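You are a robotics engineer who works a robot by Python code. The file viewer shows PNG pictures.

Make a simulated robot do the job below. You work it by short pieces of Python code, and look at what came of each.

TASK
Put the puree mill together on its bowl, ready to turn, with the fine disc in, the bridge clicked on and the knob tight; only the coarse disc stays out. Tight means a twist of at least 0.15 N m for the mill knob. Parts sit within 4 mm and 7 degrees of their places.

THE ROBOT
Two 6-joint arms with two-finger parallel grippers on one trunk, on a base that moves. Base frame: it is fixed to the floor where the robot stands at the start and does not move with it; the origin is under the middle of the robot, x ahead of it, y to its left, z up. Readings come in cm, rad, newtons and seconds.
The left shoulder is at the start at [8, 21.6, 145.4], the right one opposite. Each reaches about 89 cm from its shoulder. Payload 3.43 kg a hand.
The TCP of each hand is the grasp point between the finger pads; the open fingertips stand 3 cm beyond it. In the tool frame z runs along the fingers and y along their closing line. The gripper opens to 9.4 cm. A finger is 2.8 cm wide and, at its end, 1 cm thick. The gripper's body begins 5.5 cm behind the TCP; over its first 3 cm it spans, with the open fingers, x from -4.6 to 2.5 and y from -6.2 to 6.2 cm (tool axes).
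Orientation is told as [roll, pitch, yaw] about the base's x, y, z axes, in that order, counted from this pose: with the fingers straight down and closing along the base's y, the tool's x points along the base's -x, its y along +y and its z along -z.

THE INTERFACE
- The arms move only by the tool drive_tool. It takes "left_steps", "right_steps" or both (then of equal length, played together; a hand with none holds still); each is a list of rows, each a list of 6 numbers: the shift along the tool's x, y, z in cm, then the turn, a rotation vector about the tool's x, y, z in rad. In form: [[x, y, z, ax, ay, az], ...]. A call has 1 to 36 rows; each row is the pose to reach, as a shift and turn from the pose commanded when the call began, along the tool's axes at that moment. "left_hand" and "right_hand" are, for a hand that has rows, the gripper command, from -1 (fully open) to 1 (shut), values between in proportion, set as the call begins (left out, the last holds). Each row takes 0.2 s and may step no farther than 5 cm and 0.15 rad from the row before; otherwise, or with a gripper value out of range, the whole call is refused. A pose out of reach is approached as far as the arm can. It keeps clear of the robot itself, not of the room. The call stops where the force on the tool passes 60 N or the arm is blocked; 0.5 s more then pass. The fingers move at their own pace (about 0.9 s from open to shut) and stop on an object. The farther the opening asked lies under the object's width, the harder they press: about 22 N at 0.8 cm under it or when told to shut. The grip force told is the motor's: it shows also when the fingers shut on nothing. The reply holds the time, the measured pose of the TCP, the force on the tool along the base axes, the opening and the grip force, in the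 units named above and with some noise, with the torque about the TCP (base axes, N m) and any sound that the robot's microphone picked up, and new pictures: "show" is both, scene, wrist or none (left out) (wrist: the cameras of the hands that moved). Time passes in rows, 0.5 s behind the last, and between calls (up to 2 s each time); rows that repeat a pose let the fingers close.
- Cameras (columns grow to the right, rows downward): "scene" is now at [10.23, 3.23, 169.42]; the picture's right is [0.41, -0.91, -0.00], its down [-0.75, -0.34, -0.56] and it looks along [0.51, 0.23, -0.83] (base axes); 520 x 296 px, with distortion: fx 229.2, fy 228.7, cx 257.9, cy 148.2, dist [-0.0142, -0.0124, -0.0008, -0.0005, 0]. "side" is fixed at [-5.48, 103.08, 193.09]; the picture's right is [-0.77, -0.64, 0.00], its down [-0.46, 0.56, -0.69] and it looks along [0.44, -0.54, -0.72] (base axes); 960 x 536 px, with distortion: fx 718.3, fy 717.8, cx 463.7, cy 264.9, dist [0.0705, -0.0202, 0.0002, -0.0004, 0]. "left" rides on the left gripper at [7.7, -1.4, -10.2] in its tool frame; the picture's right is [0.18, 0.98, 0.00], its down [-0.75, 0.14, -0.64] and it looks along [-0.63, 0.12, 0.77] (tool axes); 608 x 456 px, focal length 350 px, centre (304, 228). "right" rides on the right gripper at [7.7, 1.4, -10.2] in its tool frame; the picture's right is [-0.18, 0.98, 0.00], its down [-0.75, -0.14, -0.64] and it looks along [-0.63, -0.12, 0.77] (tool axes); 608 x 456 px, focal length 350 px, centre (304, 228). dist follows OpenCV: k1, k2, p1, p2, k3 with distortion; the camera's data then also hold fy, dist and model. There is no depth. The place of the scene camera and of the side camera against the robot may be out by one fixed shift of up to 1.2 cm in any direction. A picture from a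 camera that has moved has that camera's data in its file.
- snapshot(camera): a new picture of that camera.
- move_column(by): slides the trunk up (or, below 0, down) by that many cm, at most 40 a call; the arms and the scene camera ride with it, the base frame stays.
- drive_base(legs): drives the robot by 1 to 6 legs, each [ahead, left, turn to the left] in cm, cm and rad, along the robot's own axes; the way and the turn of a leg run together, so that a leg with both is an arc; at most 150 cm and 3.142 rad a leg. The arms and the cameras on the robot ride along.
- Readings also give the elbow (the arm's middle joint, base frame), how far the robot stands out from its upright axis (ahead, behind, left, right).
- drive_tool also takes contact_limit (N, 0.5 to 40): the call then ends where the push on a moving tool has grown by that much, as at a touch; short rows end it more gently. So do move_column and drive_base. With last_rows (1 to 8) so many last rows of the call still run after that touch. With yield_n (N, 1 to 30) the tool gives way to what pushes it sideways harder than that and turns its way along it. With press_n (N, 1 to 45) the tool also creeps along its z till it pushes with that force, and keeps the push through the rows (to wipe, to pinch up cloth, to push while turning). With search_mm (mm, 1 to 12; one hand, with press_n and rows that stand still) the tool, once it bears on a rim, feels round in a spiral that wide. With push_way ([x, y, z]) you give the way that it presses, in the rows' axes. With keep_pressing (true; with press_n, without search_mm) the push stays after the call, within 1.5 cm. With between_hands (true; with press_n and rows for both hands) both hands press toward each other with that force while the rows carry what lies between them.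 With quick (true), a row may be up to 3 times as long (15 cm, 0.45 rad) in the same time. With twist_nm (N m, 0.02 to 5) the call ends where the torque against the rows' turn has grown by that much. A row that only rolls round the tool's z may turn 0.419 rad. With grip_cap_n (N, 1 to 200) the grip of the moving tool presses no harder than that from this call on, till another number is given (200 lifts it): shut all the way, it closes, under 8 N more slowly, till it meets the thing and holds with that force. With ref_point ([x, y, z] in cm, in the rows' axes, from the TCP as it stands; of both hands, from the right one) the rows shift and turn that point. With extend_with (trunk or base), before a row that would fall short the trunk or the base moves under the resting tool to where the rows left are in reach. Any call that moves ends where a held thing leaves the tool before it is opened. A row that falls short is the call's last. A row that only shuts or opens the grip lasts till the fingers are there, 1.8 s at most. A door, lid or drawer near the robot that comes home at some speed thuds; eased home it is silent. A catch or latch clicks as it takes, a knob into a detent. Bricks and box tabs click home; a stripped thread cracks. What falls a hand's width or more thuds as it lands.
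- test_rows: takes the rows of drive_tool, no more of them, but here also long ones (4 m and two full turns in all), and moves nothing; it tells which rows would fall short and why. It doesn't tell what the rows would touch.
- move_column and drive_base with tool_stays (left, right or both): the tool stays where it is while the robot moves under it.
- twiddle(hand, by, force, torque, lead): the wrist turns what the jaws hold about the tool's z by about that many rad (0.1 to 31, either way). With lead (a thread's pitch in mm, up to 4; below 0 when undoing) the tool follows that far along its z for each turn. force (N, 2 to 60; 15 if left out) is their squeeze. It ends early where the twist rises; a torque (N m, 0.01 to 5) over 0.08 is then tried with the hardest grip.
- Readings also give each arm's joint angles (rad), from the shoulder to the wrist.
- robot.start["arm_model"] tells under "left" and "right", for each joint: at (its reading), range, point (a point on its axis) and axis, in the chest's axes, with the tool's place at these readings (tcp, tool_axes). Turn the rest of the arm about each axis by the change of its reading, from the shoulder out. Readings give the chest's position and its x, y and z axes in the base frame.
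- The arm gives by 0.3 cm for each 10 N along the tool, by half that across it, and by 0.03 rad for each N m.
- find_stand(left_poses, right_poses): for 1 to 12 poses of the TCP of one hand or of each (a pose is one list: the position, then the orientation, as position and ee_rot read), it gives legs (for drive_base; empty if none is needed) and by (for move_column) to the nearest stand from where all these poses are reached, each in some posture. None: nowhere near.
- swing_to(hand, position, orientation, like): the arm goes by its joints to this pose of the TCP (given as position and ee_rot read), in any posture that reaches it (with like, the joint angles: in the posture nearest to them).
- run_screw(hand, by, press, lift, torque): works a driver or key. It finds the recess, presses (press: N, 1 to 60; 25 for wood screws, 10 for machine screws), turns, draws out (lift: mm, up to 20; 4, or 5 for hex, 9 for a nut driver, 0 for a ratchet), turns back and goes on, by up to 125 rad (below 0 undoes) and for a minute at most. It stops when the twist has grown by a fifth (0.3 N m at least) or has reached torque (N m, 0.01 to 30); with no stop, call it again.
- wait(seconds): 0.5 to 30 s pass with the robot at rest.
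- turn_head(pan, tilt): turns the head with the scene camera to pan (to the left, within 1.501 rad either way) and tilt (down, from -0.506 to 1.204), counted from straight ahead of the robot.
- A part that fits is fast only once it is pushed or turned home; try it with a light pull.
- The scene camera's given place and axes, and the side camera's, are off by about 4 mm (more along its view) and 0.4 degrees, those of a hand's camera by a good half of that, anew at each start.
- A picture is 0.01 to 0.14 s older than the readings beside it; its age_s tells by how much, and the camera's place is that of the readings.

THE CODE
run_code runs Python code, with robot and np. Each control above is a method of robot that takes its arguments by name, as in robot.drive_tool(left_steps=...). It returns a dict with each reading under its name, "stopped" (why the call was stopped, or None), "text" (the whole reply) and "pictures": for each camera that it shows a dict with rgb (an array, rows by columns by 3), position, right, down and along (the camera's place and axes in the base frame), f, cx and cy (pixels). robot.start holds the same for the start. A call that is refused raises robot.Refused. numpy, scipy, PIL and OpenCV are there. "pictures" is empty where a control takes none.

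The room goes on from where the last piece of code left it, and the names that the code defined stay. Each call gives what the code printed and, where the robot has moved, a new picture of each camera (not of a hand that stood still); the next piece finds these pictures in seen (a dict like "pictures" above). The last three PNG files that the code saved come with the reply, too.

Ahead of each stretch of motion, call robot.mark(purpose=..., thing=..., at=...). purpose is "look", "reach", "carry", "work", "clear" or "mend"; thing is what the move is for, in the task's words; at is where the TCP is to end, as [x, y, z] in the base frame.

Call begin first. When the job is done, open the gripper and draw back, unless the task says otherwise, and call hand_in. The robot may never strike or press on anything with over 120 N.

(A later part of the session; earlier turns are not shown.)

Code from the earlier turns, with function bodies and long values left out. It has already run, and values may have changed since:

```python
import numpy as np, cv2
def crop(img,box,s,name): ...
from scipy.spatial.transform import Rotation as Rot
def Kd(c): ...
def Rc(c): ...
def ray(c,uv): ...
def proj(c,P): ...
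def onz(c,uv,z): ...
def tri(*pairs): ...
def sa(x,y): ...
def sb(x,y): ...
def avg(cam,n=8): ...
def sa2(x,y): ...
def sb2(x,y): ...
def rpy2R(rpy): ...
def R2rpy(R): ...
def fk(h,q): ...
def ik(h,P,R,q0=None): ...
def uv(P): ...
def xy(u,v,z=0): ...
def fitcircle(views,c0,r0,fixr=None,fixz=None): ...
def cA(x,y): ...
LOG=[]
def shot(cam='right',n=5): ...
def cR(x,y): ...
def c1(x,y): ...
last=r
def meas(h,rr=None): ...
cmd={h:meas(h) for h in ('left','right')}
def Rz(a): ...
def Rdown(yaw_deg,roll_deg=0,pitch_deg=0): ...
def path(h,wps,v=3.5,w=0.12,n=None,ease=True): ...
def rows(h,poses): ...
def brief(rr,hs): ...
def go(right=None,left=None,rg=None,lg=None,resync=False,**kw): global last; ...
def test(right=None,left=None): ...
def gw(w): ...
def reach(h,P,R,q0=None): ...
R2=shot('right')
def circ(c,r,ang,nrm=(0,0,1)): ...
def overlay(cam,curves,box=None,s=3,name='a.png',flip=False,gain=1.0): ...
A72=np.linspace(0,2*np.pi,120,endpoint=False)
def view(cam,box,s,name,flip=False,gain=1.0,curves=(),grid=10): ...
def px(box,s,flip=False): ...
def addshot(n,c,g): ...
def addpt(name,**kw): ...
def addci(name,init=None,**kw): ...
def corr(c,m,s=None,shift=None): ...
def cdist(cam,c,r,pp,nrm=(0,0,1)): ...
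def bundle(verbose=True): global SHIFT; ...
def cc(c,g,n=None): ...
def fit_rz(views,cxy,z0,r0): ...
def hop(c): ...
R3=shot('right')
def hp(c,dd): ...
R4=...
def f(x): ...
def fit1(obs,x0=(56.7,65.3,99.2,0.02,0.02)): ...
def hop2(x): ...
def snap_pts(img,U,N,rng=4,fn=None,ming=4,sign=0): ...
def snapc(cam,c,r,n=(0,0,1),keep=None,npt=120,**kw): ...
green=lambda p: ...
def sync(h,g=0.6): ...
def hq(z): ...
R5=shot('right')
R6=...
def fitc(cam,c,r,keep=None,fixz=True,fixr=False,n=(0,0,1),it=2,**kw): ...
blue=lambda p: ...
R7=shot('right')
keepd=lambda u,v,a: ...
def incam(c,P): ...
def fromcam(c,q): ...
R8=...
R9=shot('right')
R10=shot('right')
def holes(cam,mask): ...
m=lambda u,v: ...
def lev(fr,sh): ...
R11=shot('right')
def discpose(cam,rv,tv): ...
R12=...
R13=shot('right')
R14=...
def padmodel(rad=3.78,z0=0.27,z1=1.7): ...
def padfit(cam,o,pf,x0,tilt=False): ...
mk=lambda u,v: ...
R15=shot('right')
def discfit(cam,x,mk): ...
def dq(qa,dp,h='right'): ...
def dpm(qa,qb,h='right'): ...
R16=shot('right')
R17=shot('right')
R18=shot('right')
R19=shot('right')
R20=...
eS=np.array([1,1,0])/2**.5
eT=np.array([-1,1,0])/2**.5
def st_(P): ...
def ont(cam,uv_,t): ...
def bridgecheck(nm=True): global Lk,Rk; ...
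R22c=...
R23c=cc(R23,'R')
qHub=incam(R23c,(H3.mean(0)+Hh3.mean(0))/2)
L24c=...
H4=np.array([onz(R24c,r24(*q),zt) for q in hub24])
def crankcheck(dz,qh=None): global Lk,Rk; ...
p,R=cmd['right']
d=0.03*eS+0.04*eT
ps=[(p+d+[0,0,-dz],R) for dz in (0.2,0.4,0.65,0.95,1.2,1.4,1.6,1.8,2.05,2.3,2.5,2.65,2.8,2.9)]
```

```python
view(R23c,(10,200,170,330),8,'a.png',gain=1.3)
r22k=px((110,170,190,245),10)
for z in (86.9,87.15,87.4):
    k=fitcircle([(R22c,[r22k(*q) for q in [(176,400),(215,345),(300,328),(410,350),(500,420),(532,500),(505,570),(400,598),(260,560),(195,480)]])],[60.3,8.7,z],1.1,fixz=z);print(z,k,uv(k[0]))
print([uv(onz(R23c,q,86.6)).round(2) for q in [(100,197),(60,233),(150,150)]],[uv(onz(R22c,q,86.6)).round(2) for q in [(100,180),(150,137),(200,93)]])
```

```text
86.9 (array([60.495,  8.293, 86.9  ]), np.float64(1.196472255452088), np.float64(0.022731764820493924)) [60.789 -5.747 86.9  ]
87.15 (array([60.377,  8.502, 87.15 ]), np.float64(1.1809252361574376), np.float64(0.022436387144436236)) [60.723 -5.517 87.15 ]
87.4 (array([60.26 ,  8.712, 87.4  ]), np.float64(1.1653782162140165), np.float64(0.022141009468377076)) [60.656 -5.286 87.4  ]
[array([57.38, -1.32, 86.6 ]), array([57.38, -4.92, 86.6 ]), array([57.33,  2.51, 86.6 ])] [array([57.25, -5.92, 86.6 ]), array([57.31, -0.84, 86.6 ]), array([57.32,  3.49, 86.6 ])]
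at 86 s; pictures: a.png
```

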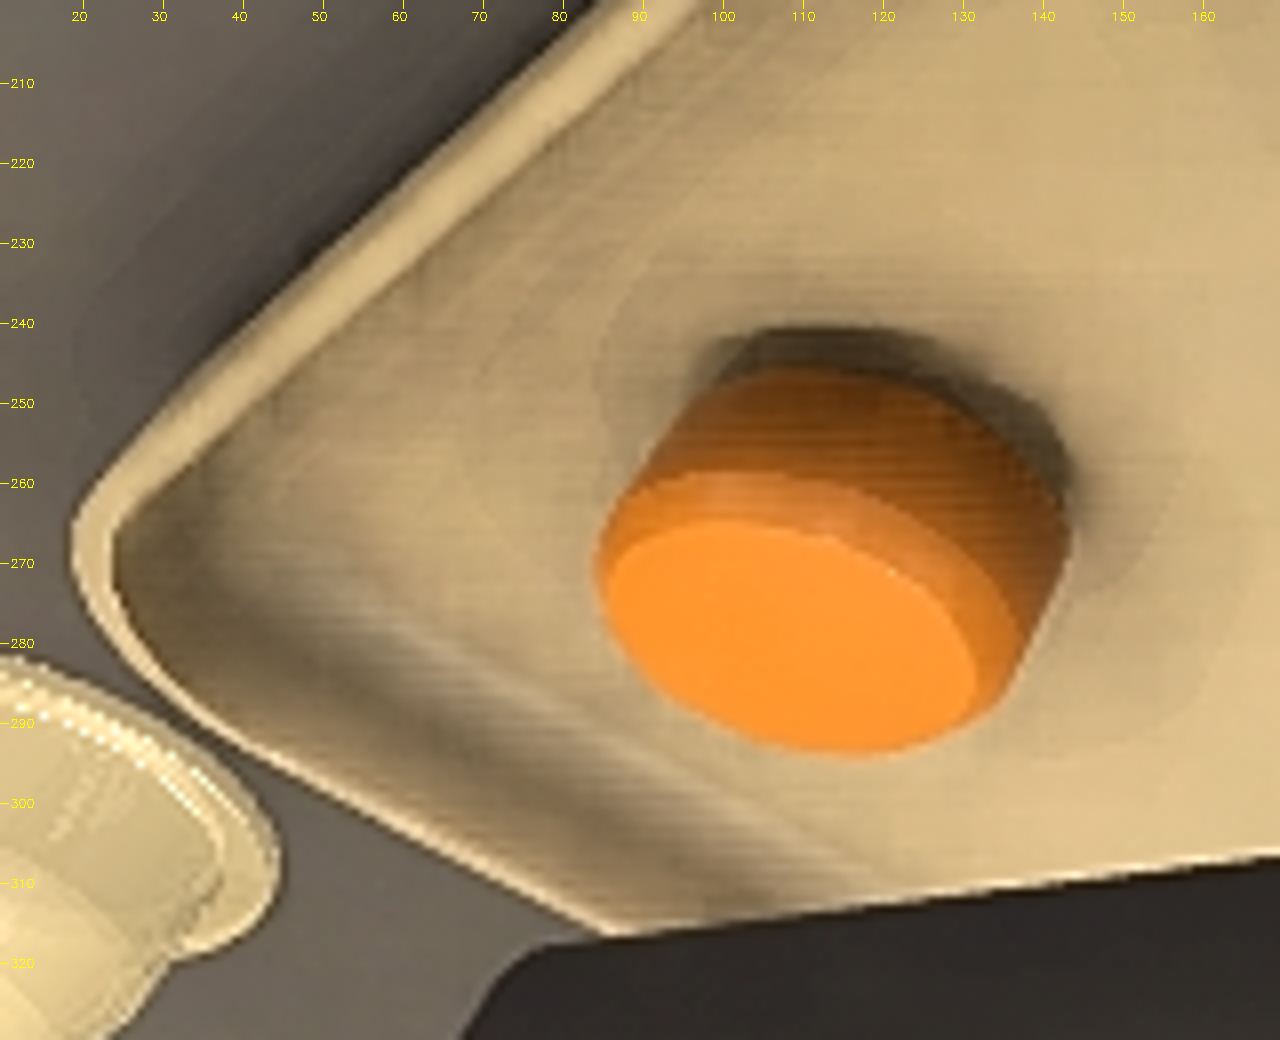

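```python
cmd['right']=meas('right');p,R=cmd['right']
Rn=Rdown(103.2);Pn=np.array([60.37,8.52,95.0])
wps=[(p+[0,0,4.0],R),(np.array([53.6,66,106.2]),Rdown(48)),(np.array([56,48,103.8]),Rdown(64)),(np.array([59,24,99.5]),Rdown(88)),(np.array([60.3,10,96.5]),Rdown(102)),(Pn,Rn)]
ps=path('right',wps,v=4.0);print(len(ps))
t=robot.test_rows(right_steps=rows('right',ps+[(Pn+[0,0,-3.5],Rn),(Pn+[0,0,-6.1],Rn)]))['text'];print(t)
if 'every row' in t:
    robot.mark(purpose='clear',thing='crank',at=list(p+[0,0,4]))
    rr=go([cmd['right']],rg=gw(3.6))
    robot.mark(purpose='reach',thing='mill knob',at=[60.37,8.52,88.9])
    rr=go(ps)
    R26c=cc(shot('right'),'R');L26c=cc(shot('left'),'L','L2');S26c=cc(avg('side'),'S')
    view(R26c,(220,60,390,200),7,'a.png',curves=[circ([60.37,8.52,87.15],1.18,A72[::3])])
    view(L26c,(190,0,450,200),5,'b.png',flip=True,curves=[86.47*eS+6.2*eT+np.outer(np.arange(97,103,0.5),[0,0,1])])
    view(S26c,(260,335,370,435),9,'c.png')
```

```text
19
every row is in reach
stopped: None t 87.2 chest z 150.59
right [53.12, 69.61, 101.68] [ 0.06 -0.11 45.38] F [0.2, 0.4, 0.2] T [-0.01, -0.02, 0.01] w 3.57 0.0 q [-0.813, 0.637, 0.0, 1.002, 0.0, -1.637, 0.251]
>> right joints allow a turn about the tool's z of: [2.618, -3.142]
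stopped: None t 91.4 chest z 150.59
right [60.75, 8.58, 95.15] [  0.     0.06 103.3 ] F [0.1, 0.5, 0.6] T [0.0, 0.02, 0.02] w 3.57 0.0 q [0.56, 0.068, 0.0, 1.649, 0.0, -1.716, -2.135]
>> right joints allow a turn about the tool's z of: [5.061, -0.873]
at 91 s; pictures: scene, right, side, a.png, b.png, c.png
```

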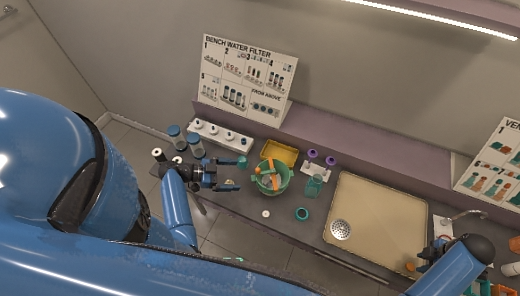

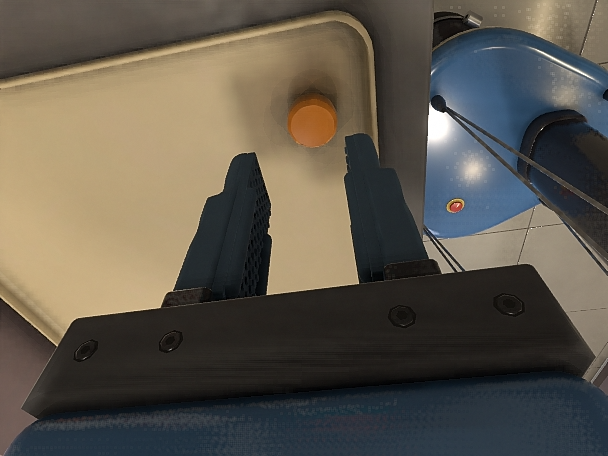

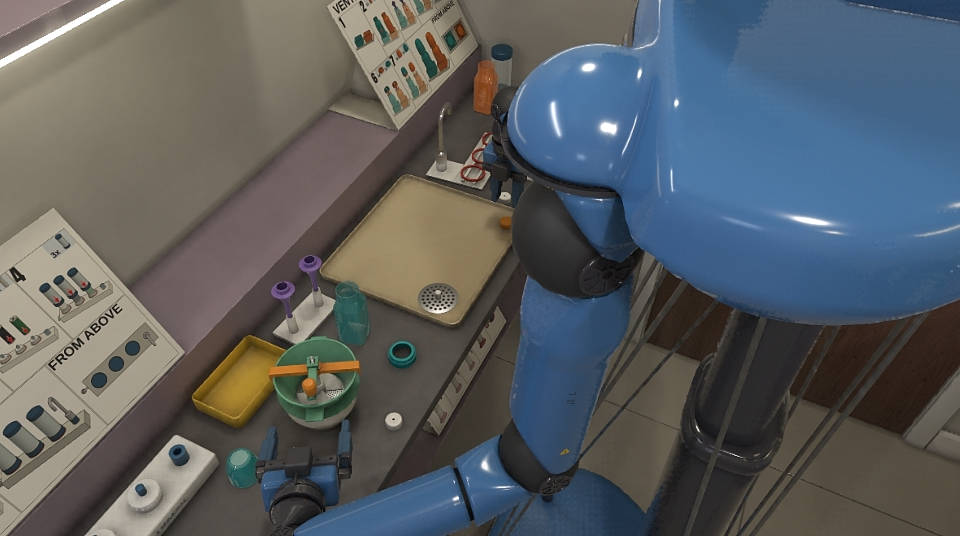

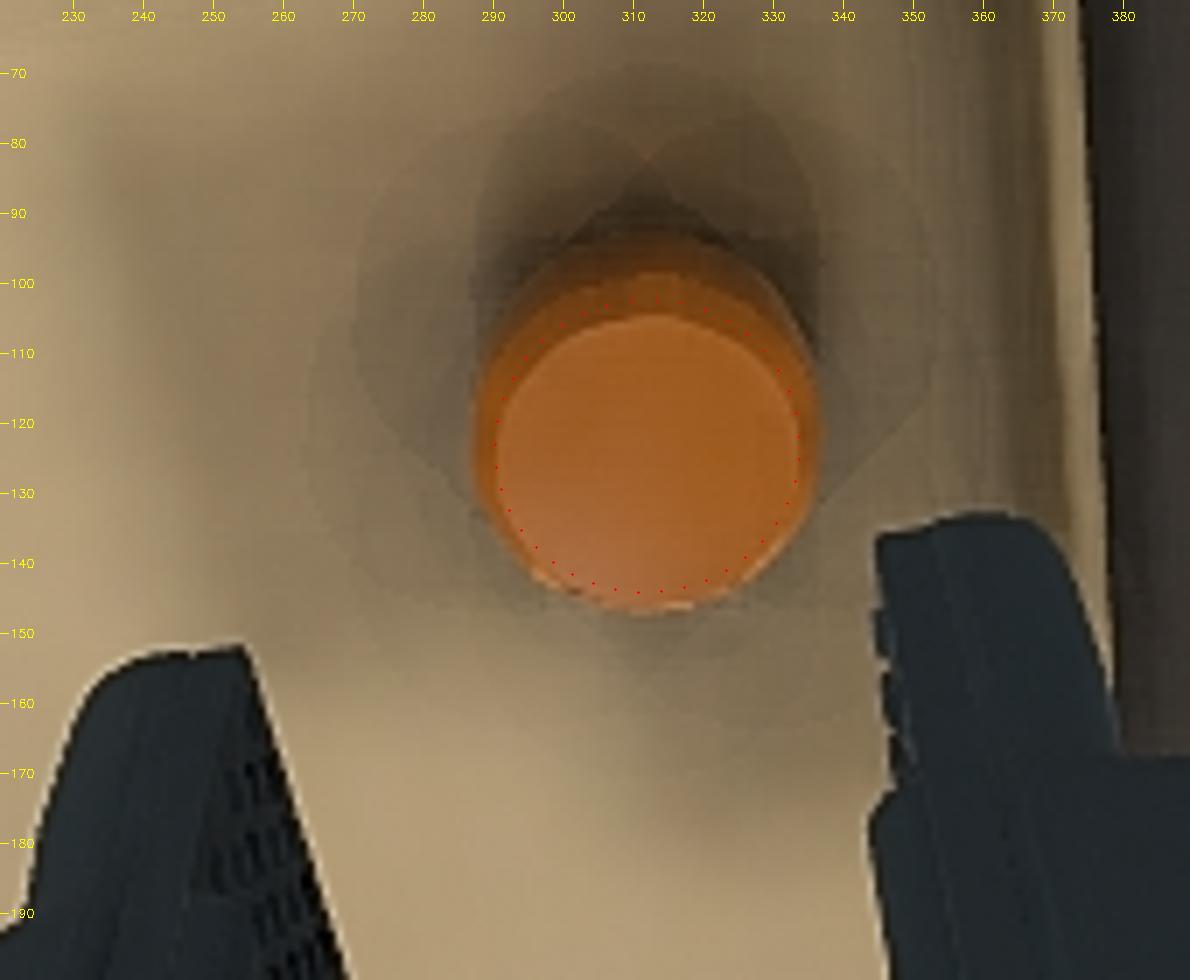

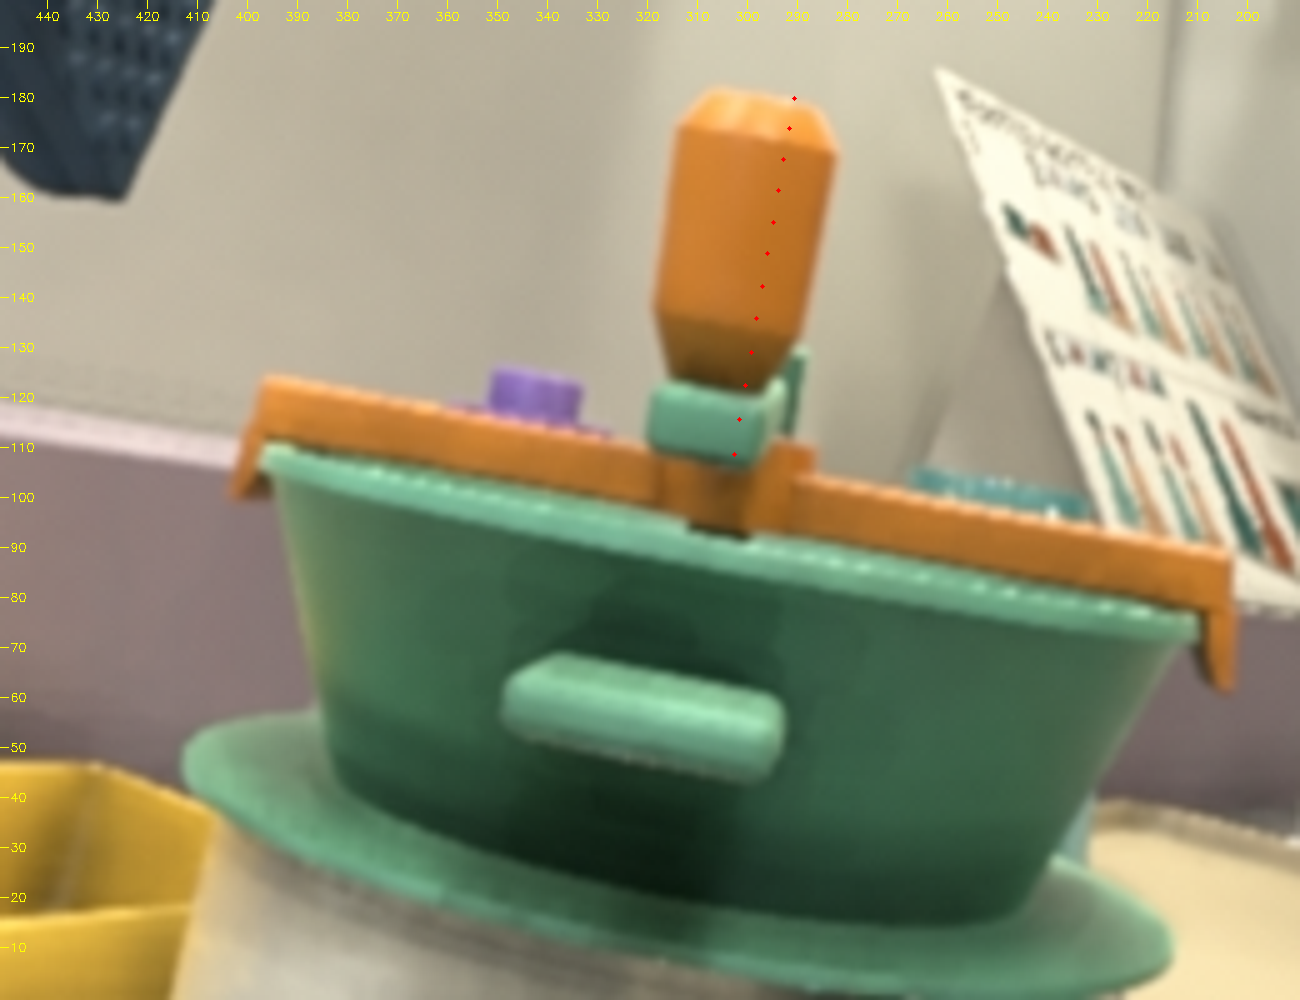

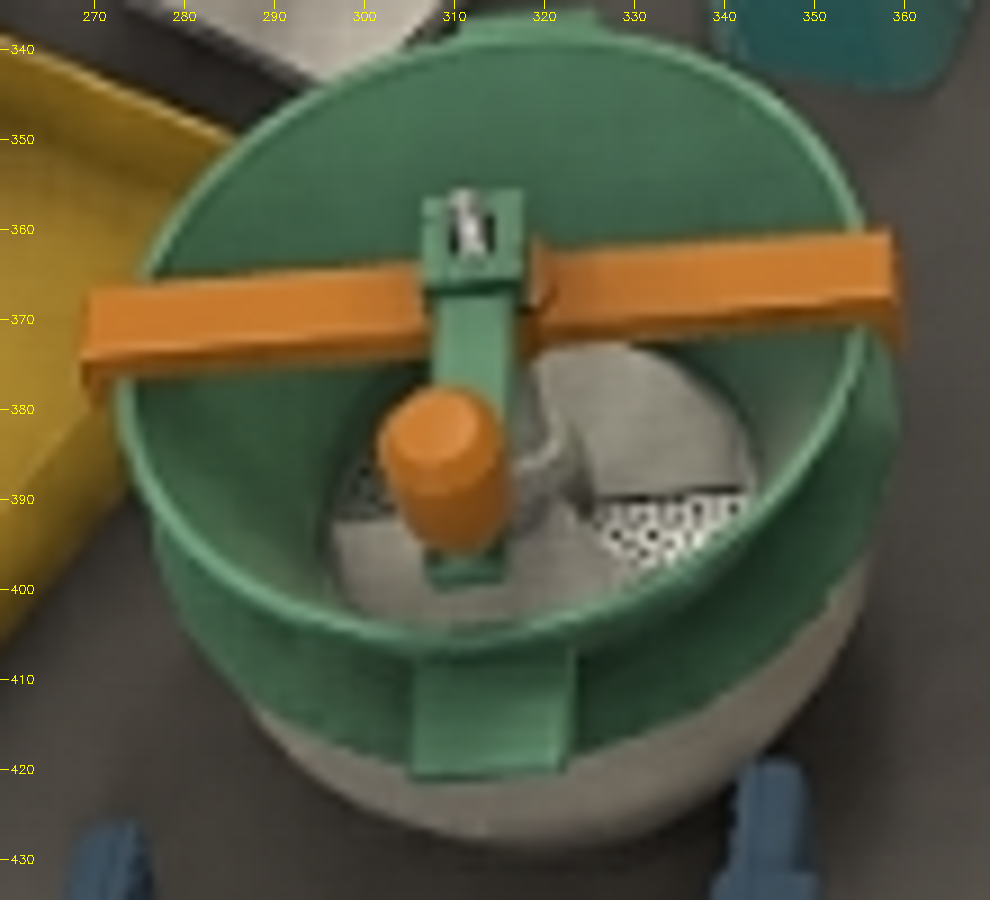

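```python
prs=[(R2,0),(R3,2),(R4,3),(R5,4),(R6,6),(R7,8),(R8,9),(R9,10),(R10,11),(R11,12),(R12,14),(R13,16),(R14,17),(R15,18),(R16,19),(R17,20),(R18,22),(R19,25),(R20,26)]
T_=[];Q_=[]
for c_,i in prs:
    p,R=meas('right',LOG[i]);T_.append(R.T@(c_['position']-p));Q_.append(Rc(c_)@R)
T_=np.array(T_);print(T_.mean(0),T_.std(0));Qm=Rot.from_matrix(Q_).mean().as_matrix();print(Qm)
def toolcam(c):
    d=dict(c);d['position']=T_.mean(0);d['right'],d['down'],d['along']=Qm;return cc(d,'R')
def knobfit(c,ztool,g=(0,0),keep=None,rng=5):
    ct=toolcam(c);o=fitc(ct,[g[0],g[1],ztool],1.18,keep,rng=rng,npt=60,it=3,sign=-1);return o
pm,Rm=meas('right')
ct=toolcam(R26c);g=onz(ct,(312,125.5),pm[2]-87.15)
o=fitc(ct,g,1.18,None,rng=2,npt=60,sign=-1);print(o[0],o[1],o[3],len(o[2]))
sync('right',0.8);p,R=cmd['right']
Pg=p+R@np.array([o[0][0],o[0][1],0]);Pg[2]=88.95;print(Pg)
rr=go(path('right',[(Pg+[0,0,3],Rn),(Pg,Rn)],v=2.0))
R27c=cc(shot('right'),'R');ct=toolcam(R27c);pm=meas('right')[0]
g=np.array([0,0,pm[2]-87.15]);o=fitc(ct,g,1.18,None,rng=6,npt=60,sign=-1,it=3);print(o[0],o[1],o[3],len(o[2]))
view(ct,(230,110,390,240),7,'a.png',curves=[circ(g,1.18,A72[::3]),o[2]],gain=1.5)
```

```text
[  7.702   1.43  -10.238] [0.097 0.067 0.069]
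[[-0.184  0.983 -0.   ]
 [-0.753 -0.141 -0.642]
 [-0.631 -0.118  0.766]]
[-0.318  0.365  8.   ] 1.20196305771957 0.5285316527151002 56
[60.245  8.793 88.95 ]
stopped: None t 93.0 chest z 150.59
right [60.13, 8.75, 88.68] [  0.11   0.   103.25] F [-0.9, 0.8, -0.4] T [-0.01, 0.01, 0.0] w 3.57 0.0 q [0.557, 0.065, 0.0, 1.45, -0.002, -1.513, -2.129]
>> right joints allow a turn about the tool's z of: [5.061, -0.873]
[ 0.165 -0.096  1.53 ] 1.1641392289219252 1.5457241352780156 57
at 93 s; pictures: scene, right, side, a.png
```

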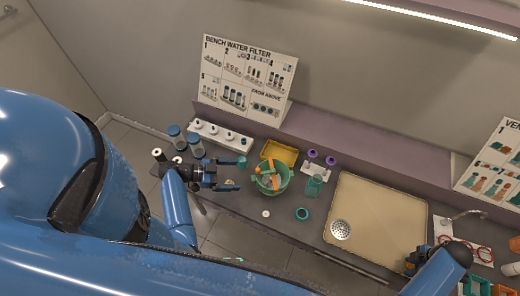

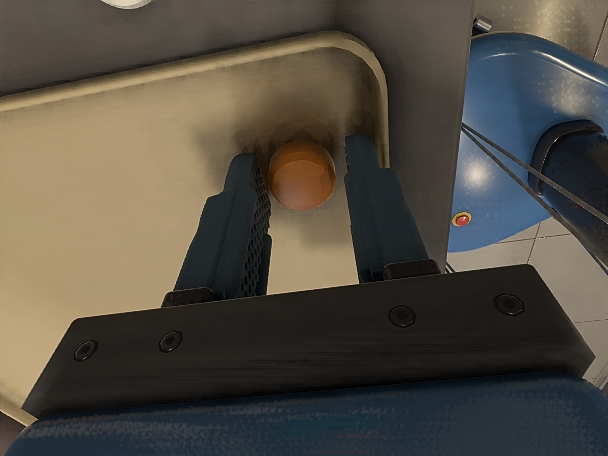

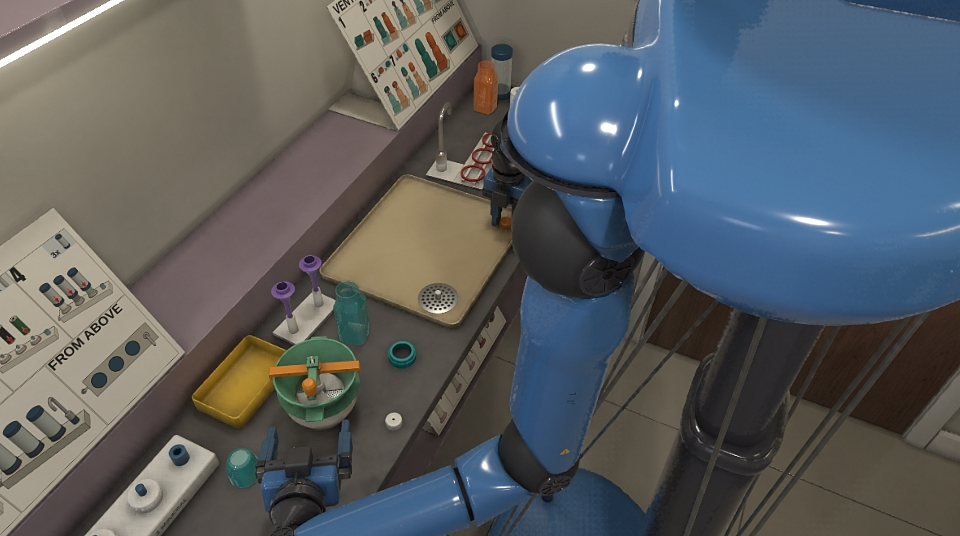

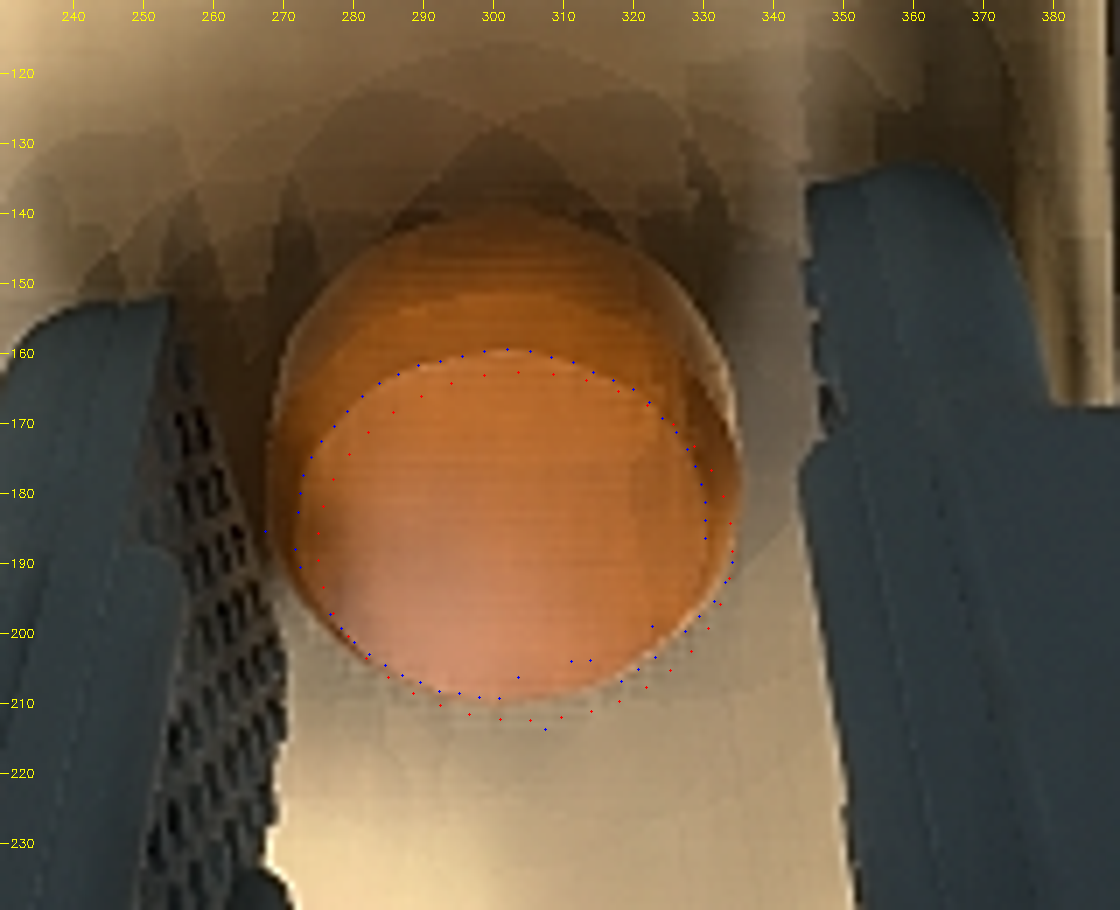

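```python
def fkp(rr,h='right'): return np.array(rr['chest position'])+np.array(rr['chest axes']).T@fk(h,np.array(rr[h+'_joint angles']))[0]
print(fkp(LOG[-2]),fkp(LOG[-1]),R26c['position'][2]-10.2,R27c['position'][2]-10.2)
r27=px((230,110,390,240),7)
ca=toolcam(R26c);cb=toolcam(R27c)
oa=fitc(ca,[-0.3,0.36,8.0],1.19,lambda u,v,a:v<136,rng=1.5,npt=80,sign=-1);print(oa[0],oa[1],oa[3],len(oa[2]))
pb=snapc(cb,[0.165,-0.1,1.53],1.17,keep=lambda u,v,a:v<186,rng=1.5,npt=80,sign=-1)
pb2=snapc(cb,[0.165,-0.1,1.53],1.17,keep=lambda u,v,a:v>205,rng=2,npt=80,fn=lambda p:p[:,0]-p[:,1],sign=-1)
for z in (1.53,1.7,1.85):
    k=fitcircle([(cb,list(pb)+list(pb2))],[0,0,z],1.18,fixz=z);print(z,k)
pa2=snapc(ca,[-0.3,0.36,8.0],1.19,keep=lambda u,v,a:v>143,rng=2,npt=80,fn=lambda p:p[:,0]-p[:,1],sign=-1)
print(fitcircle([(ca,list(oa[2])+list(pa2))],[0,0,8],1.18,fixz=8.0))
```

```text
[60.805  8.427 95.164] [60.3    8.674 88.722] 95.13023494168063 88.81033386271346
[-0.283  0.361  8.   ] 1.1798225115093437 0.13687760879557315 50
1.53 (array([ 0.152, -0.104,  1.53 ]), np.float64(1.1727043458914488), np.float64(0.008901295080662643))
1.7 (array([ 0.043, -0.126,  1.7  ]), np.float64(1.1897169948655804), np.float64(0.009030427891685353))
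1.85 (array([-0.053, -0.146,  1.85 ]), np.float64(1.20472815573202), np.float64(0.00914436860729369))
(array([-0.31 ,  0.358,  8.   ]), np.float64(1.1962507500166566), np.float64(0.014419257952289877))
at 93 s; pictures: none, as the robot has not moved
```

```python
p,R=cmd['right'];q=(p+R@np.array([0.05,-0.05,-0.18]),R)
rr=go([q,q,q],rg=1)
R28c=cc(shot('right'),'R');ct=toolcam(R28c)
pb=snapc(ct,[0.1,0,1.75],1.19,keep=lambda u,v,a:(v<176),rng=4,npt=80,sign=-1)
pb2=snapc(ct,[0.1,0,1.75],1.19,keep=lambda u,v,a:v>202,rng=4,npt=80,fn=lambda p:p[:,0]-p[:,1],sign=-1)
print(fitcircle([(ct,list(pb)+list(pb2))],[0,0,1.75],1.19,fixz=1.75),fkp(rr))
view(ct,(230,110,390,240),7,'a.png',curves=[pb,pb2],gain=1.5)
sync('right',0.6);p,R=cmd['right']
Rs_=Rdown(205);Ps=86.5*eS+6.15*eT+np.array([0,0,104.0])
wps=[(p+[0,0,4],R),(np.array([60,19,98.5]),Rdown(118)),(np.array([58.3,42,103]),Rdown(160)),(np.array([57,59,105.8]),Rdown(193)),(Ps+[0,-0.5,1.5],Rdown(203)),(Ps,Rs_)]
ps=path('right',wps,v=4.0,w=0.125);print(len(ps))
t=robot.test_rows(right_steps=rows('right',ps))['text'];print(t)
if 'every row' in t and 2.5<rr['right_gripper_width']<3:
    robot.mark(purpose='carry',thing='mill knob',at=list(Ps-[0,0,1]))
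    rr=go(ps)
    R29c=cc(shot('right'),'R');L29c=cc(shot('left'),'L','L2')
    view(R29c,(220,80,400,240),7,'b.png',gain=1.3)
    view(L29c,(250,90,350,200),10,'c.png',flip=True,curves=[86.47*eS+6.2*eT+np.outer(np.arange(97,103,0.5),[0,0,1])])
```

```text
stopped: None t 93.6 chest z 150.59
right [60.16, 8.72, 88.87] [  0.11   0.   103.25] F [0.9, 0.2, 0.1] T [0.0, 0.0, -0.01] w 2.7 22.1 q [0.557, 0.065, 0.0, 1.456, -0.002, -1.52, -2.129]
>> right joints allow a turn about the tool's z of: [5.061, -0.873]
(array([ 0.115, -0.004,  1.75 ]), np.float64(1.179578859481506), np.float64(0.00838741120751548)) [60.311  8.677 88.911]
19
every row is in reach
stopped: None t 97.9 chest z 150.59
right [56.91, 65.27, 104.13] [  -0.17   -0.17 -154.93] F [-0.4, 0.2, -1.0] T [0.0, 0.01, -0.02] w 2.69 22.0 q [-0.712, 0.581, 0.0, 1.176, 0.003, -1.758, -2.637]
>> right joints allow a turn about the tool's z of: [5.585, -0.349]
at 98 s; pictures: scene, right, side, a.png, b.png, c.png
```

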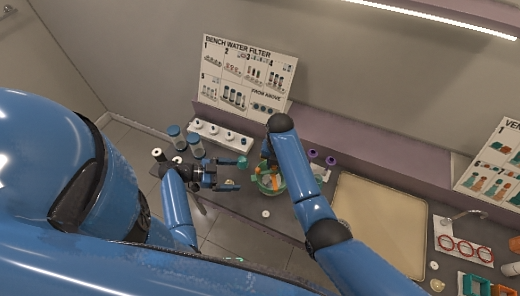

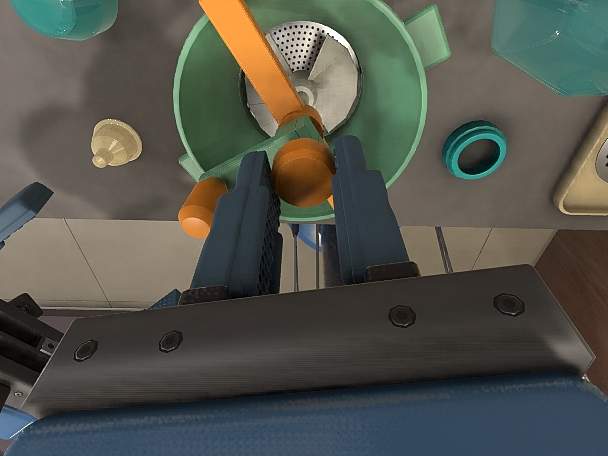

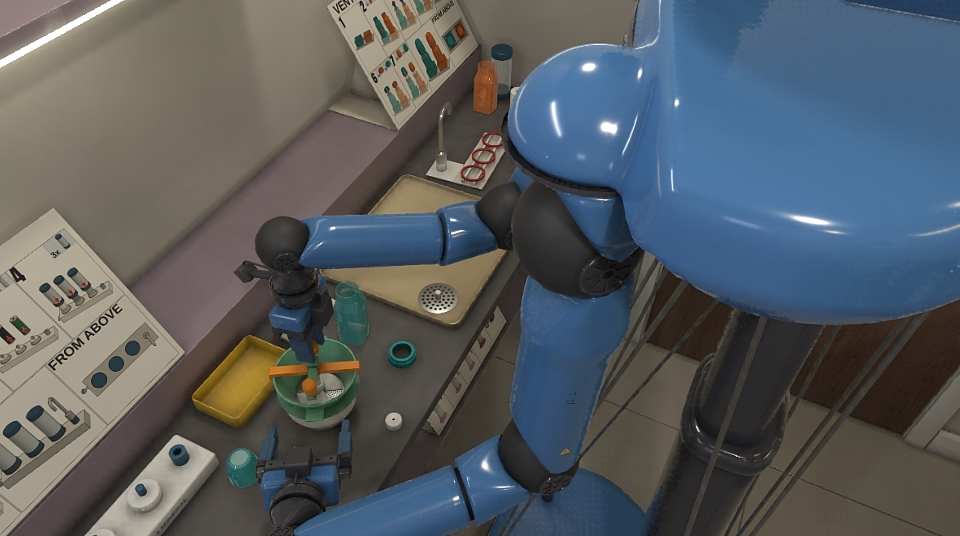

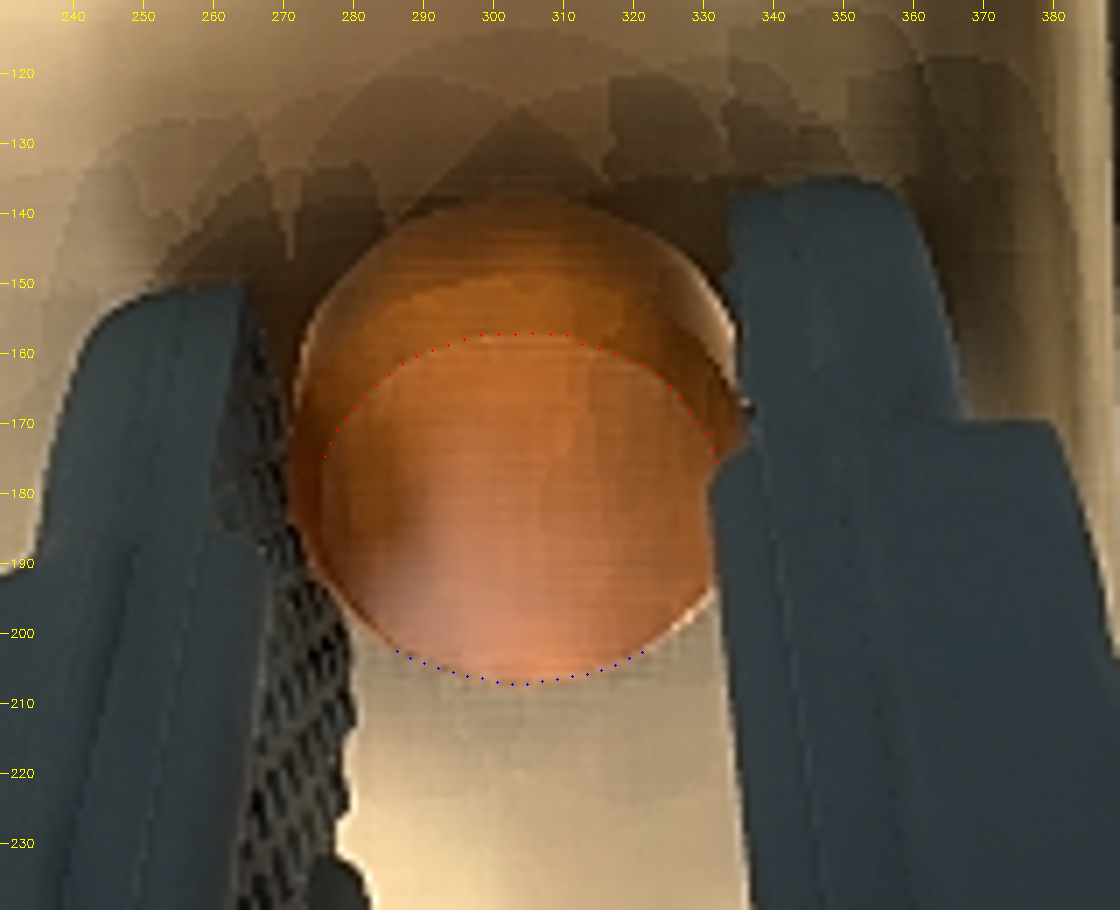

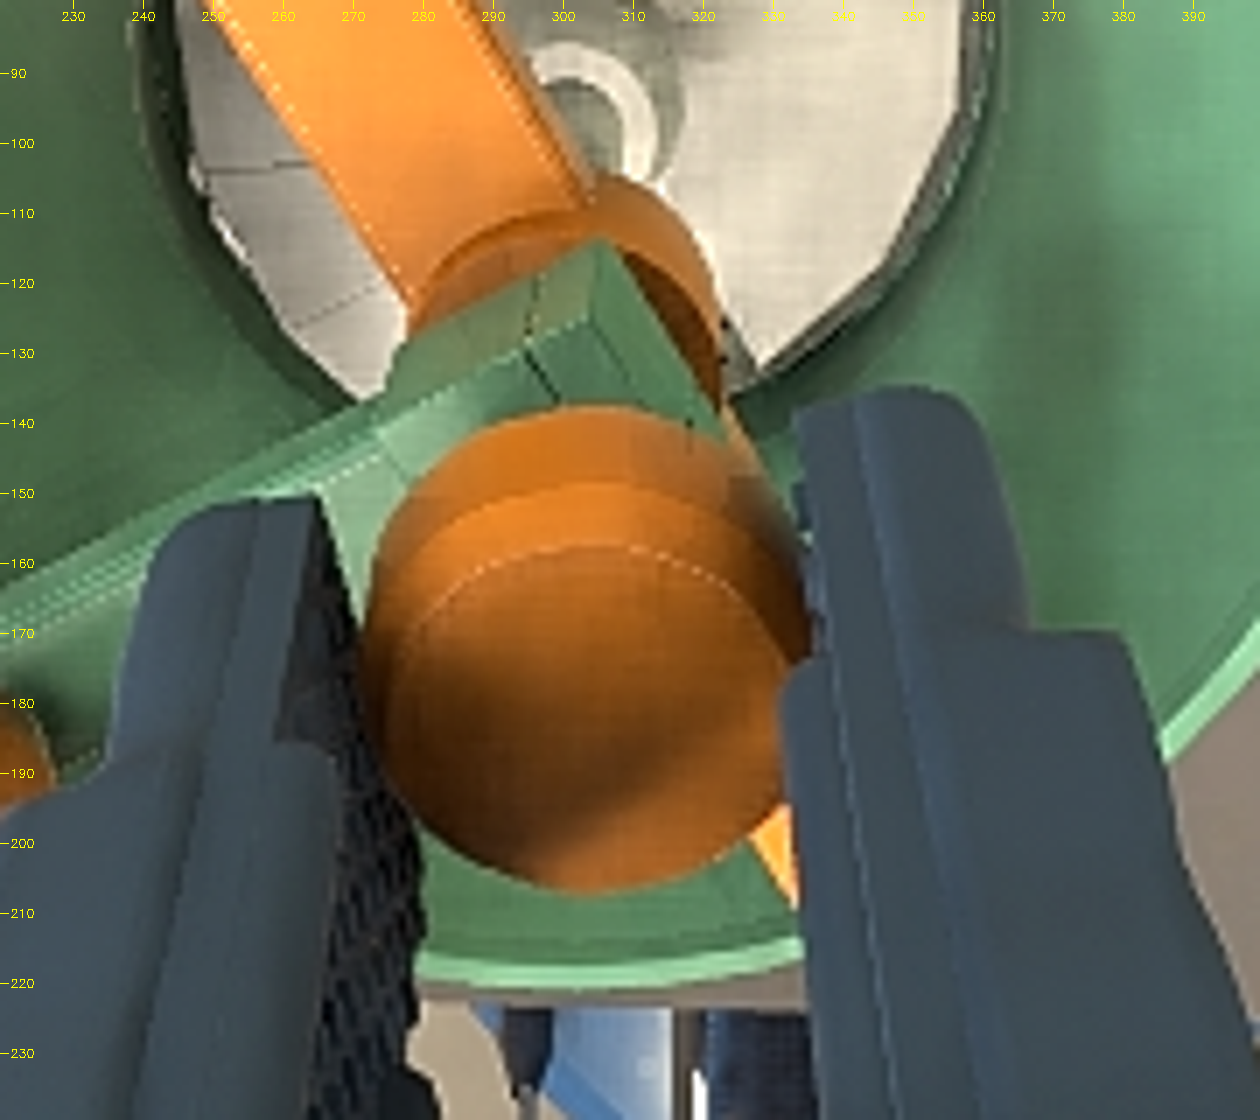

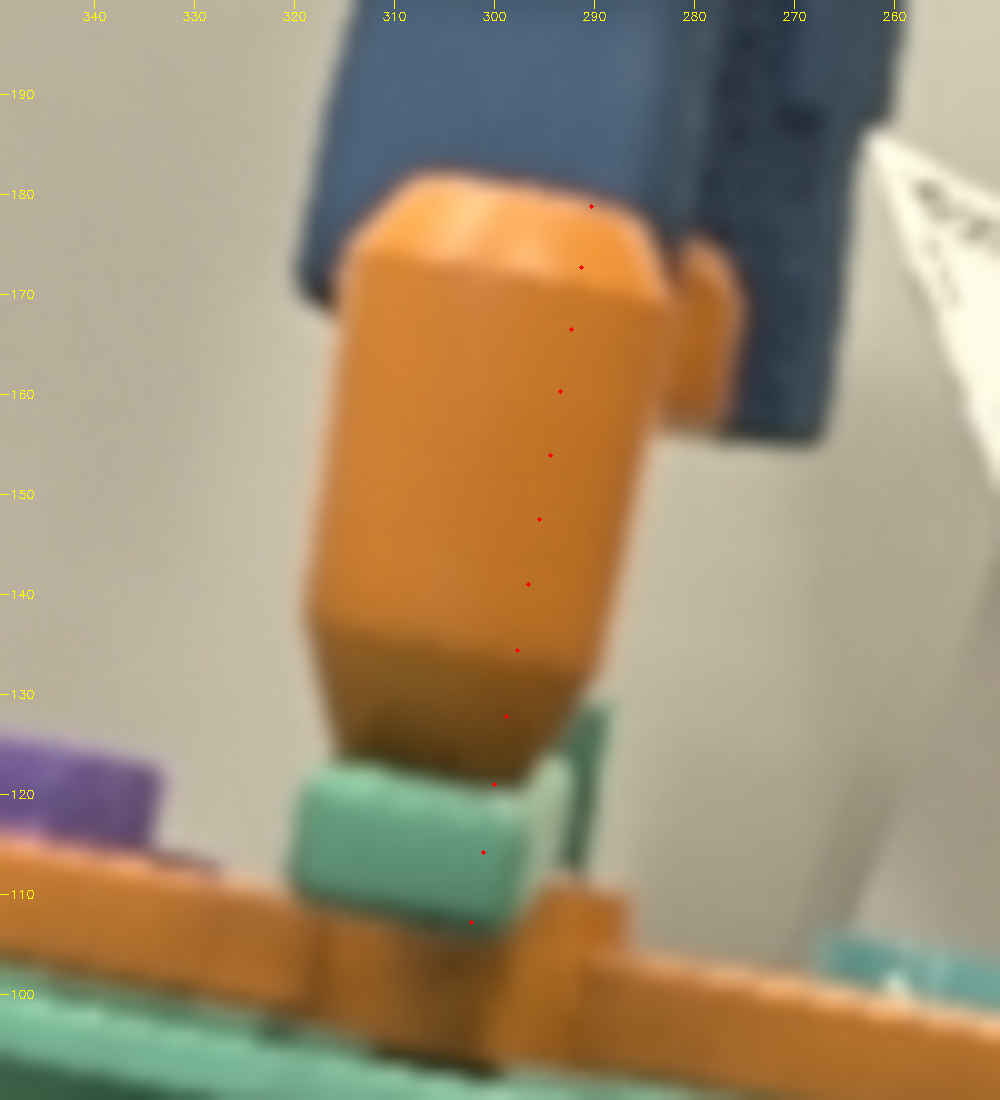

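```python
def fixL(c):
    d=dict(L24c);d['rgb']=c['rgb'];return d
Lf=fixL(L29c);lb=px((250,90,350,200),10,True)
for n_,q,dt in [('knobR',(745,305),0),('knobR2',(727,420),0),('knobtop',(700,237),0),('bossR',(631,903),0),('hubR',(612,708),.9),('hubRb',(585,870),.9)]: print(n_,ont(Lf,lb(*q),6.2+dt))
ct=toolcam(R29c); r29=px((220,80,400,240),7)
print('knob outer',[fitcircle([(ct,[r29(*q) for q in [(362,660),(400,572),(470,510),(590,480),(700,505),(780,580)]])],[0,0,z],1.4,fixz=z) for z in (2.0,2.1)])
Rt=meas('right')[1]
def knobworld(c): return fromcam(c,incam(toolcam(c),[0.115,0,1.75]))
kw=knobworld(R29c);print('knob',st_(kw))
for dz in (5.0,5.15):
    z=kw[2]-dz
    o=fitc(R29c,onz(R29c,r29(565,350),z),1.2,lambda u,v,a:((v<123)&(u>281)&(u<298))|((u>312)&(v>117)&(v<135)),rng=3,npt=60,fixr=True,it=3);print('boss',dz,st_(o[0]),o[3],len(o[2]))
    cn=onz(R29c,r29(592,315),z+1.2);e1=onz(R29c,r29(378,430),z+1.1);print('corner',st_(cn),st_(e1))
hr=fitc(R29c,[56.8,65.5,kw[2]-6.4],6.72,lambda u,v,a:((v>45)&(v<145))|((u>280)&(u<330)&(v>200)),rng=6,fn=green,sign=-1,npt=240);print('rim',st_(hr[0]),hr[1],hr[3])
view(R29c,(220,80,400,240),7,'b.png',gain=1.3,curves=[circ(o[0],1.2,A72[::2]),o[2]])
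```

```text
knobR [ 85.1     6.2   101.827]
knobR2 [ 85.104   6.2   100.909]
knobtop [ 85.534   6.2   102.308]
bossR [85.272  6.2   97.238]
hubR [85.602  7.1   98.537]
hubRb [85.611  7.1   97.381]
knob outer [(array([0.25 , 0.001, 2.   ]), np.float64(1.2903133294480225), np.float64(0.010671016973317116)), (array([ 0.19, -0.01,  2.1 ]), np.float64(1.3008997923804764), np.float64(0.01075856811379771))]
knob [ 86.426   5.834 102.387]
boss 5.0 [86.422  6.022 97.387] 0.9259344928795354 16
corner [87.138  5.424 98.587] [87.133  7.16  98.487]
boss 5.15 [86.379  6.057 97.237] 0.9572117814741355 18
corner [87.081  5.458 98.437] [87.077  7.21  98.337]
rim [86.293  6.202 95.987] 6.782445299536333 0.14806860227833982
at 98 s; pictures: b.png
```

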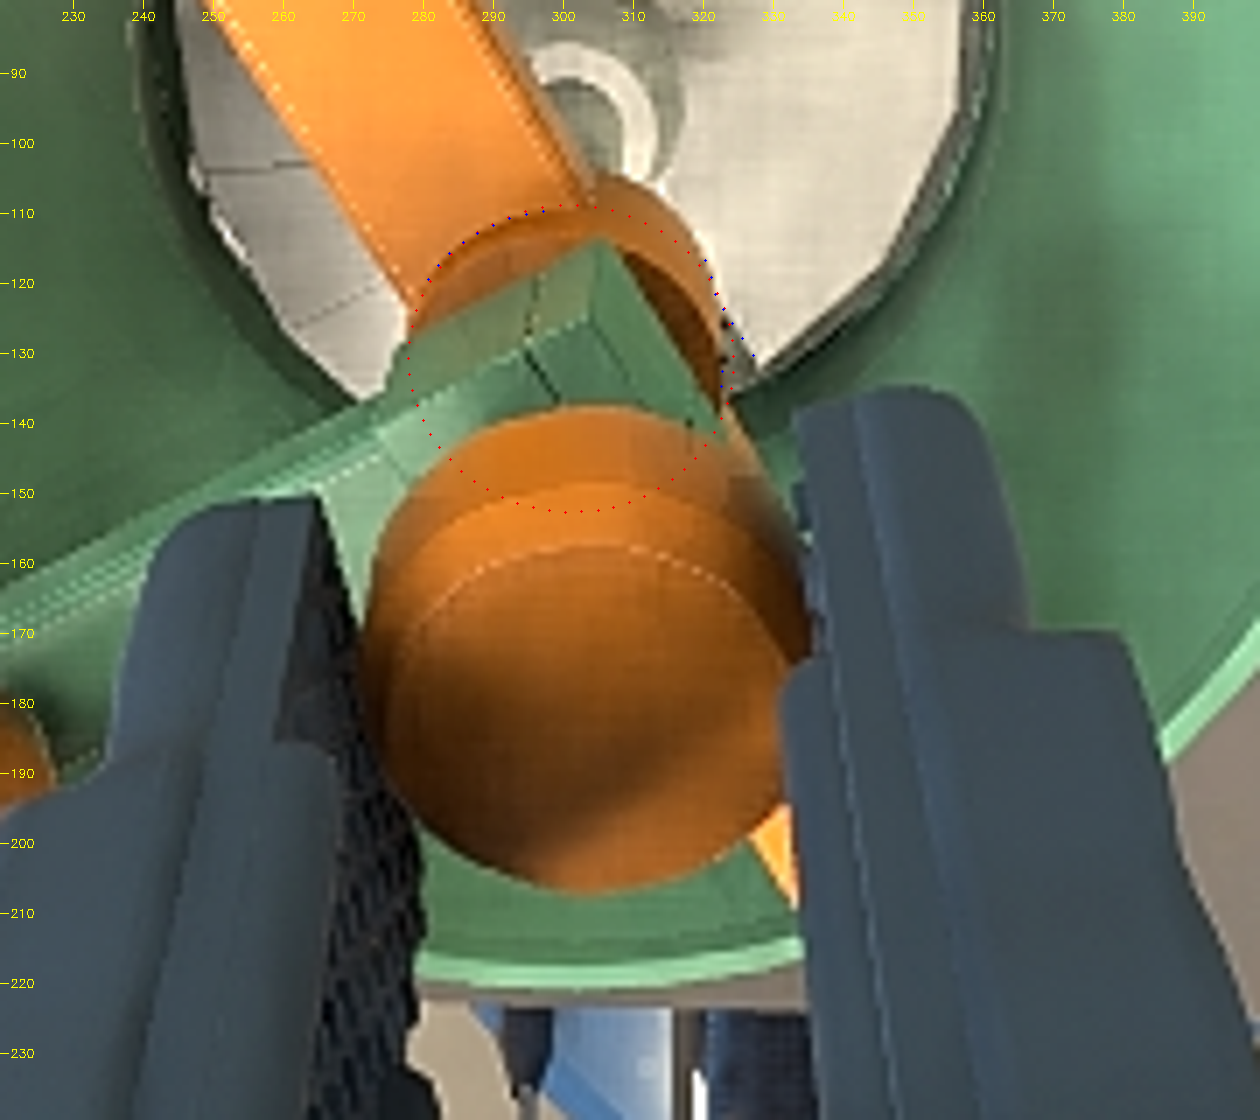

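```python
p,R=cmd['right']; d=-0.07*eS+0.40*eT
rr=go([(p+d*f_+[0,0,-0.45*g_],R) for f_,g_ in ((0.55,0.4),(1,1))])
def knobcheck():
    global Rk,Lk,kw
    Rk=cc(shot('right'),'R');Lk=fixL(shot('left'));kw=knobworld(Rk)
    view(Rk,(220,80,400,240),7,'a.png',gain=1.3)
    view(Lk,(250,90,350,200),10,'b.png',flip=True,curves=[86.5*eS+6.2*eT+np.outer(np.arange(97,103,0.5),[0,0,1])])
    print('knob',st_(kw),'fk',st_(fkp(last)))
knobcheck()
hr=fitc(Rk,[56.7,65.45,kw[2]-5.85],6.72,lambda u,v,a:((v>45)&(v<145))|((u>280)&(u<330)&(v>200)),rng=6,fn=green,sign=-1,npt=240);print('rim',st_(hr[0]),hr[1],hr[3])
```

```text
stopped: None t 98.8 chest z 150.59
right [56.54, 65.55, 103.67] [  -0.11   -0.17 -154.99] F [0.1, -0.4, 0.1] T [-0.03, 0.04, 0.02] w 2.69 22.0 q [-0.721, 0.581, 0.0, 1.161, 0.003, -1.742, -2.627]
>> right joints allow a turn about the tool's z of: [5.585, -0.349]
knob [ 86.357   6.365 101.803] fk [ 86.315   6.364 103.607]
rim [86.306  6.173 95.953] 6.757231143231959 0.14458147665475246
at 99 s; pictures: scene, right, side, a.png, b.png
```

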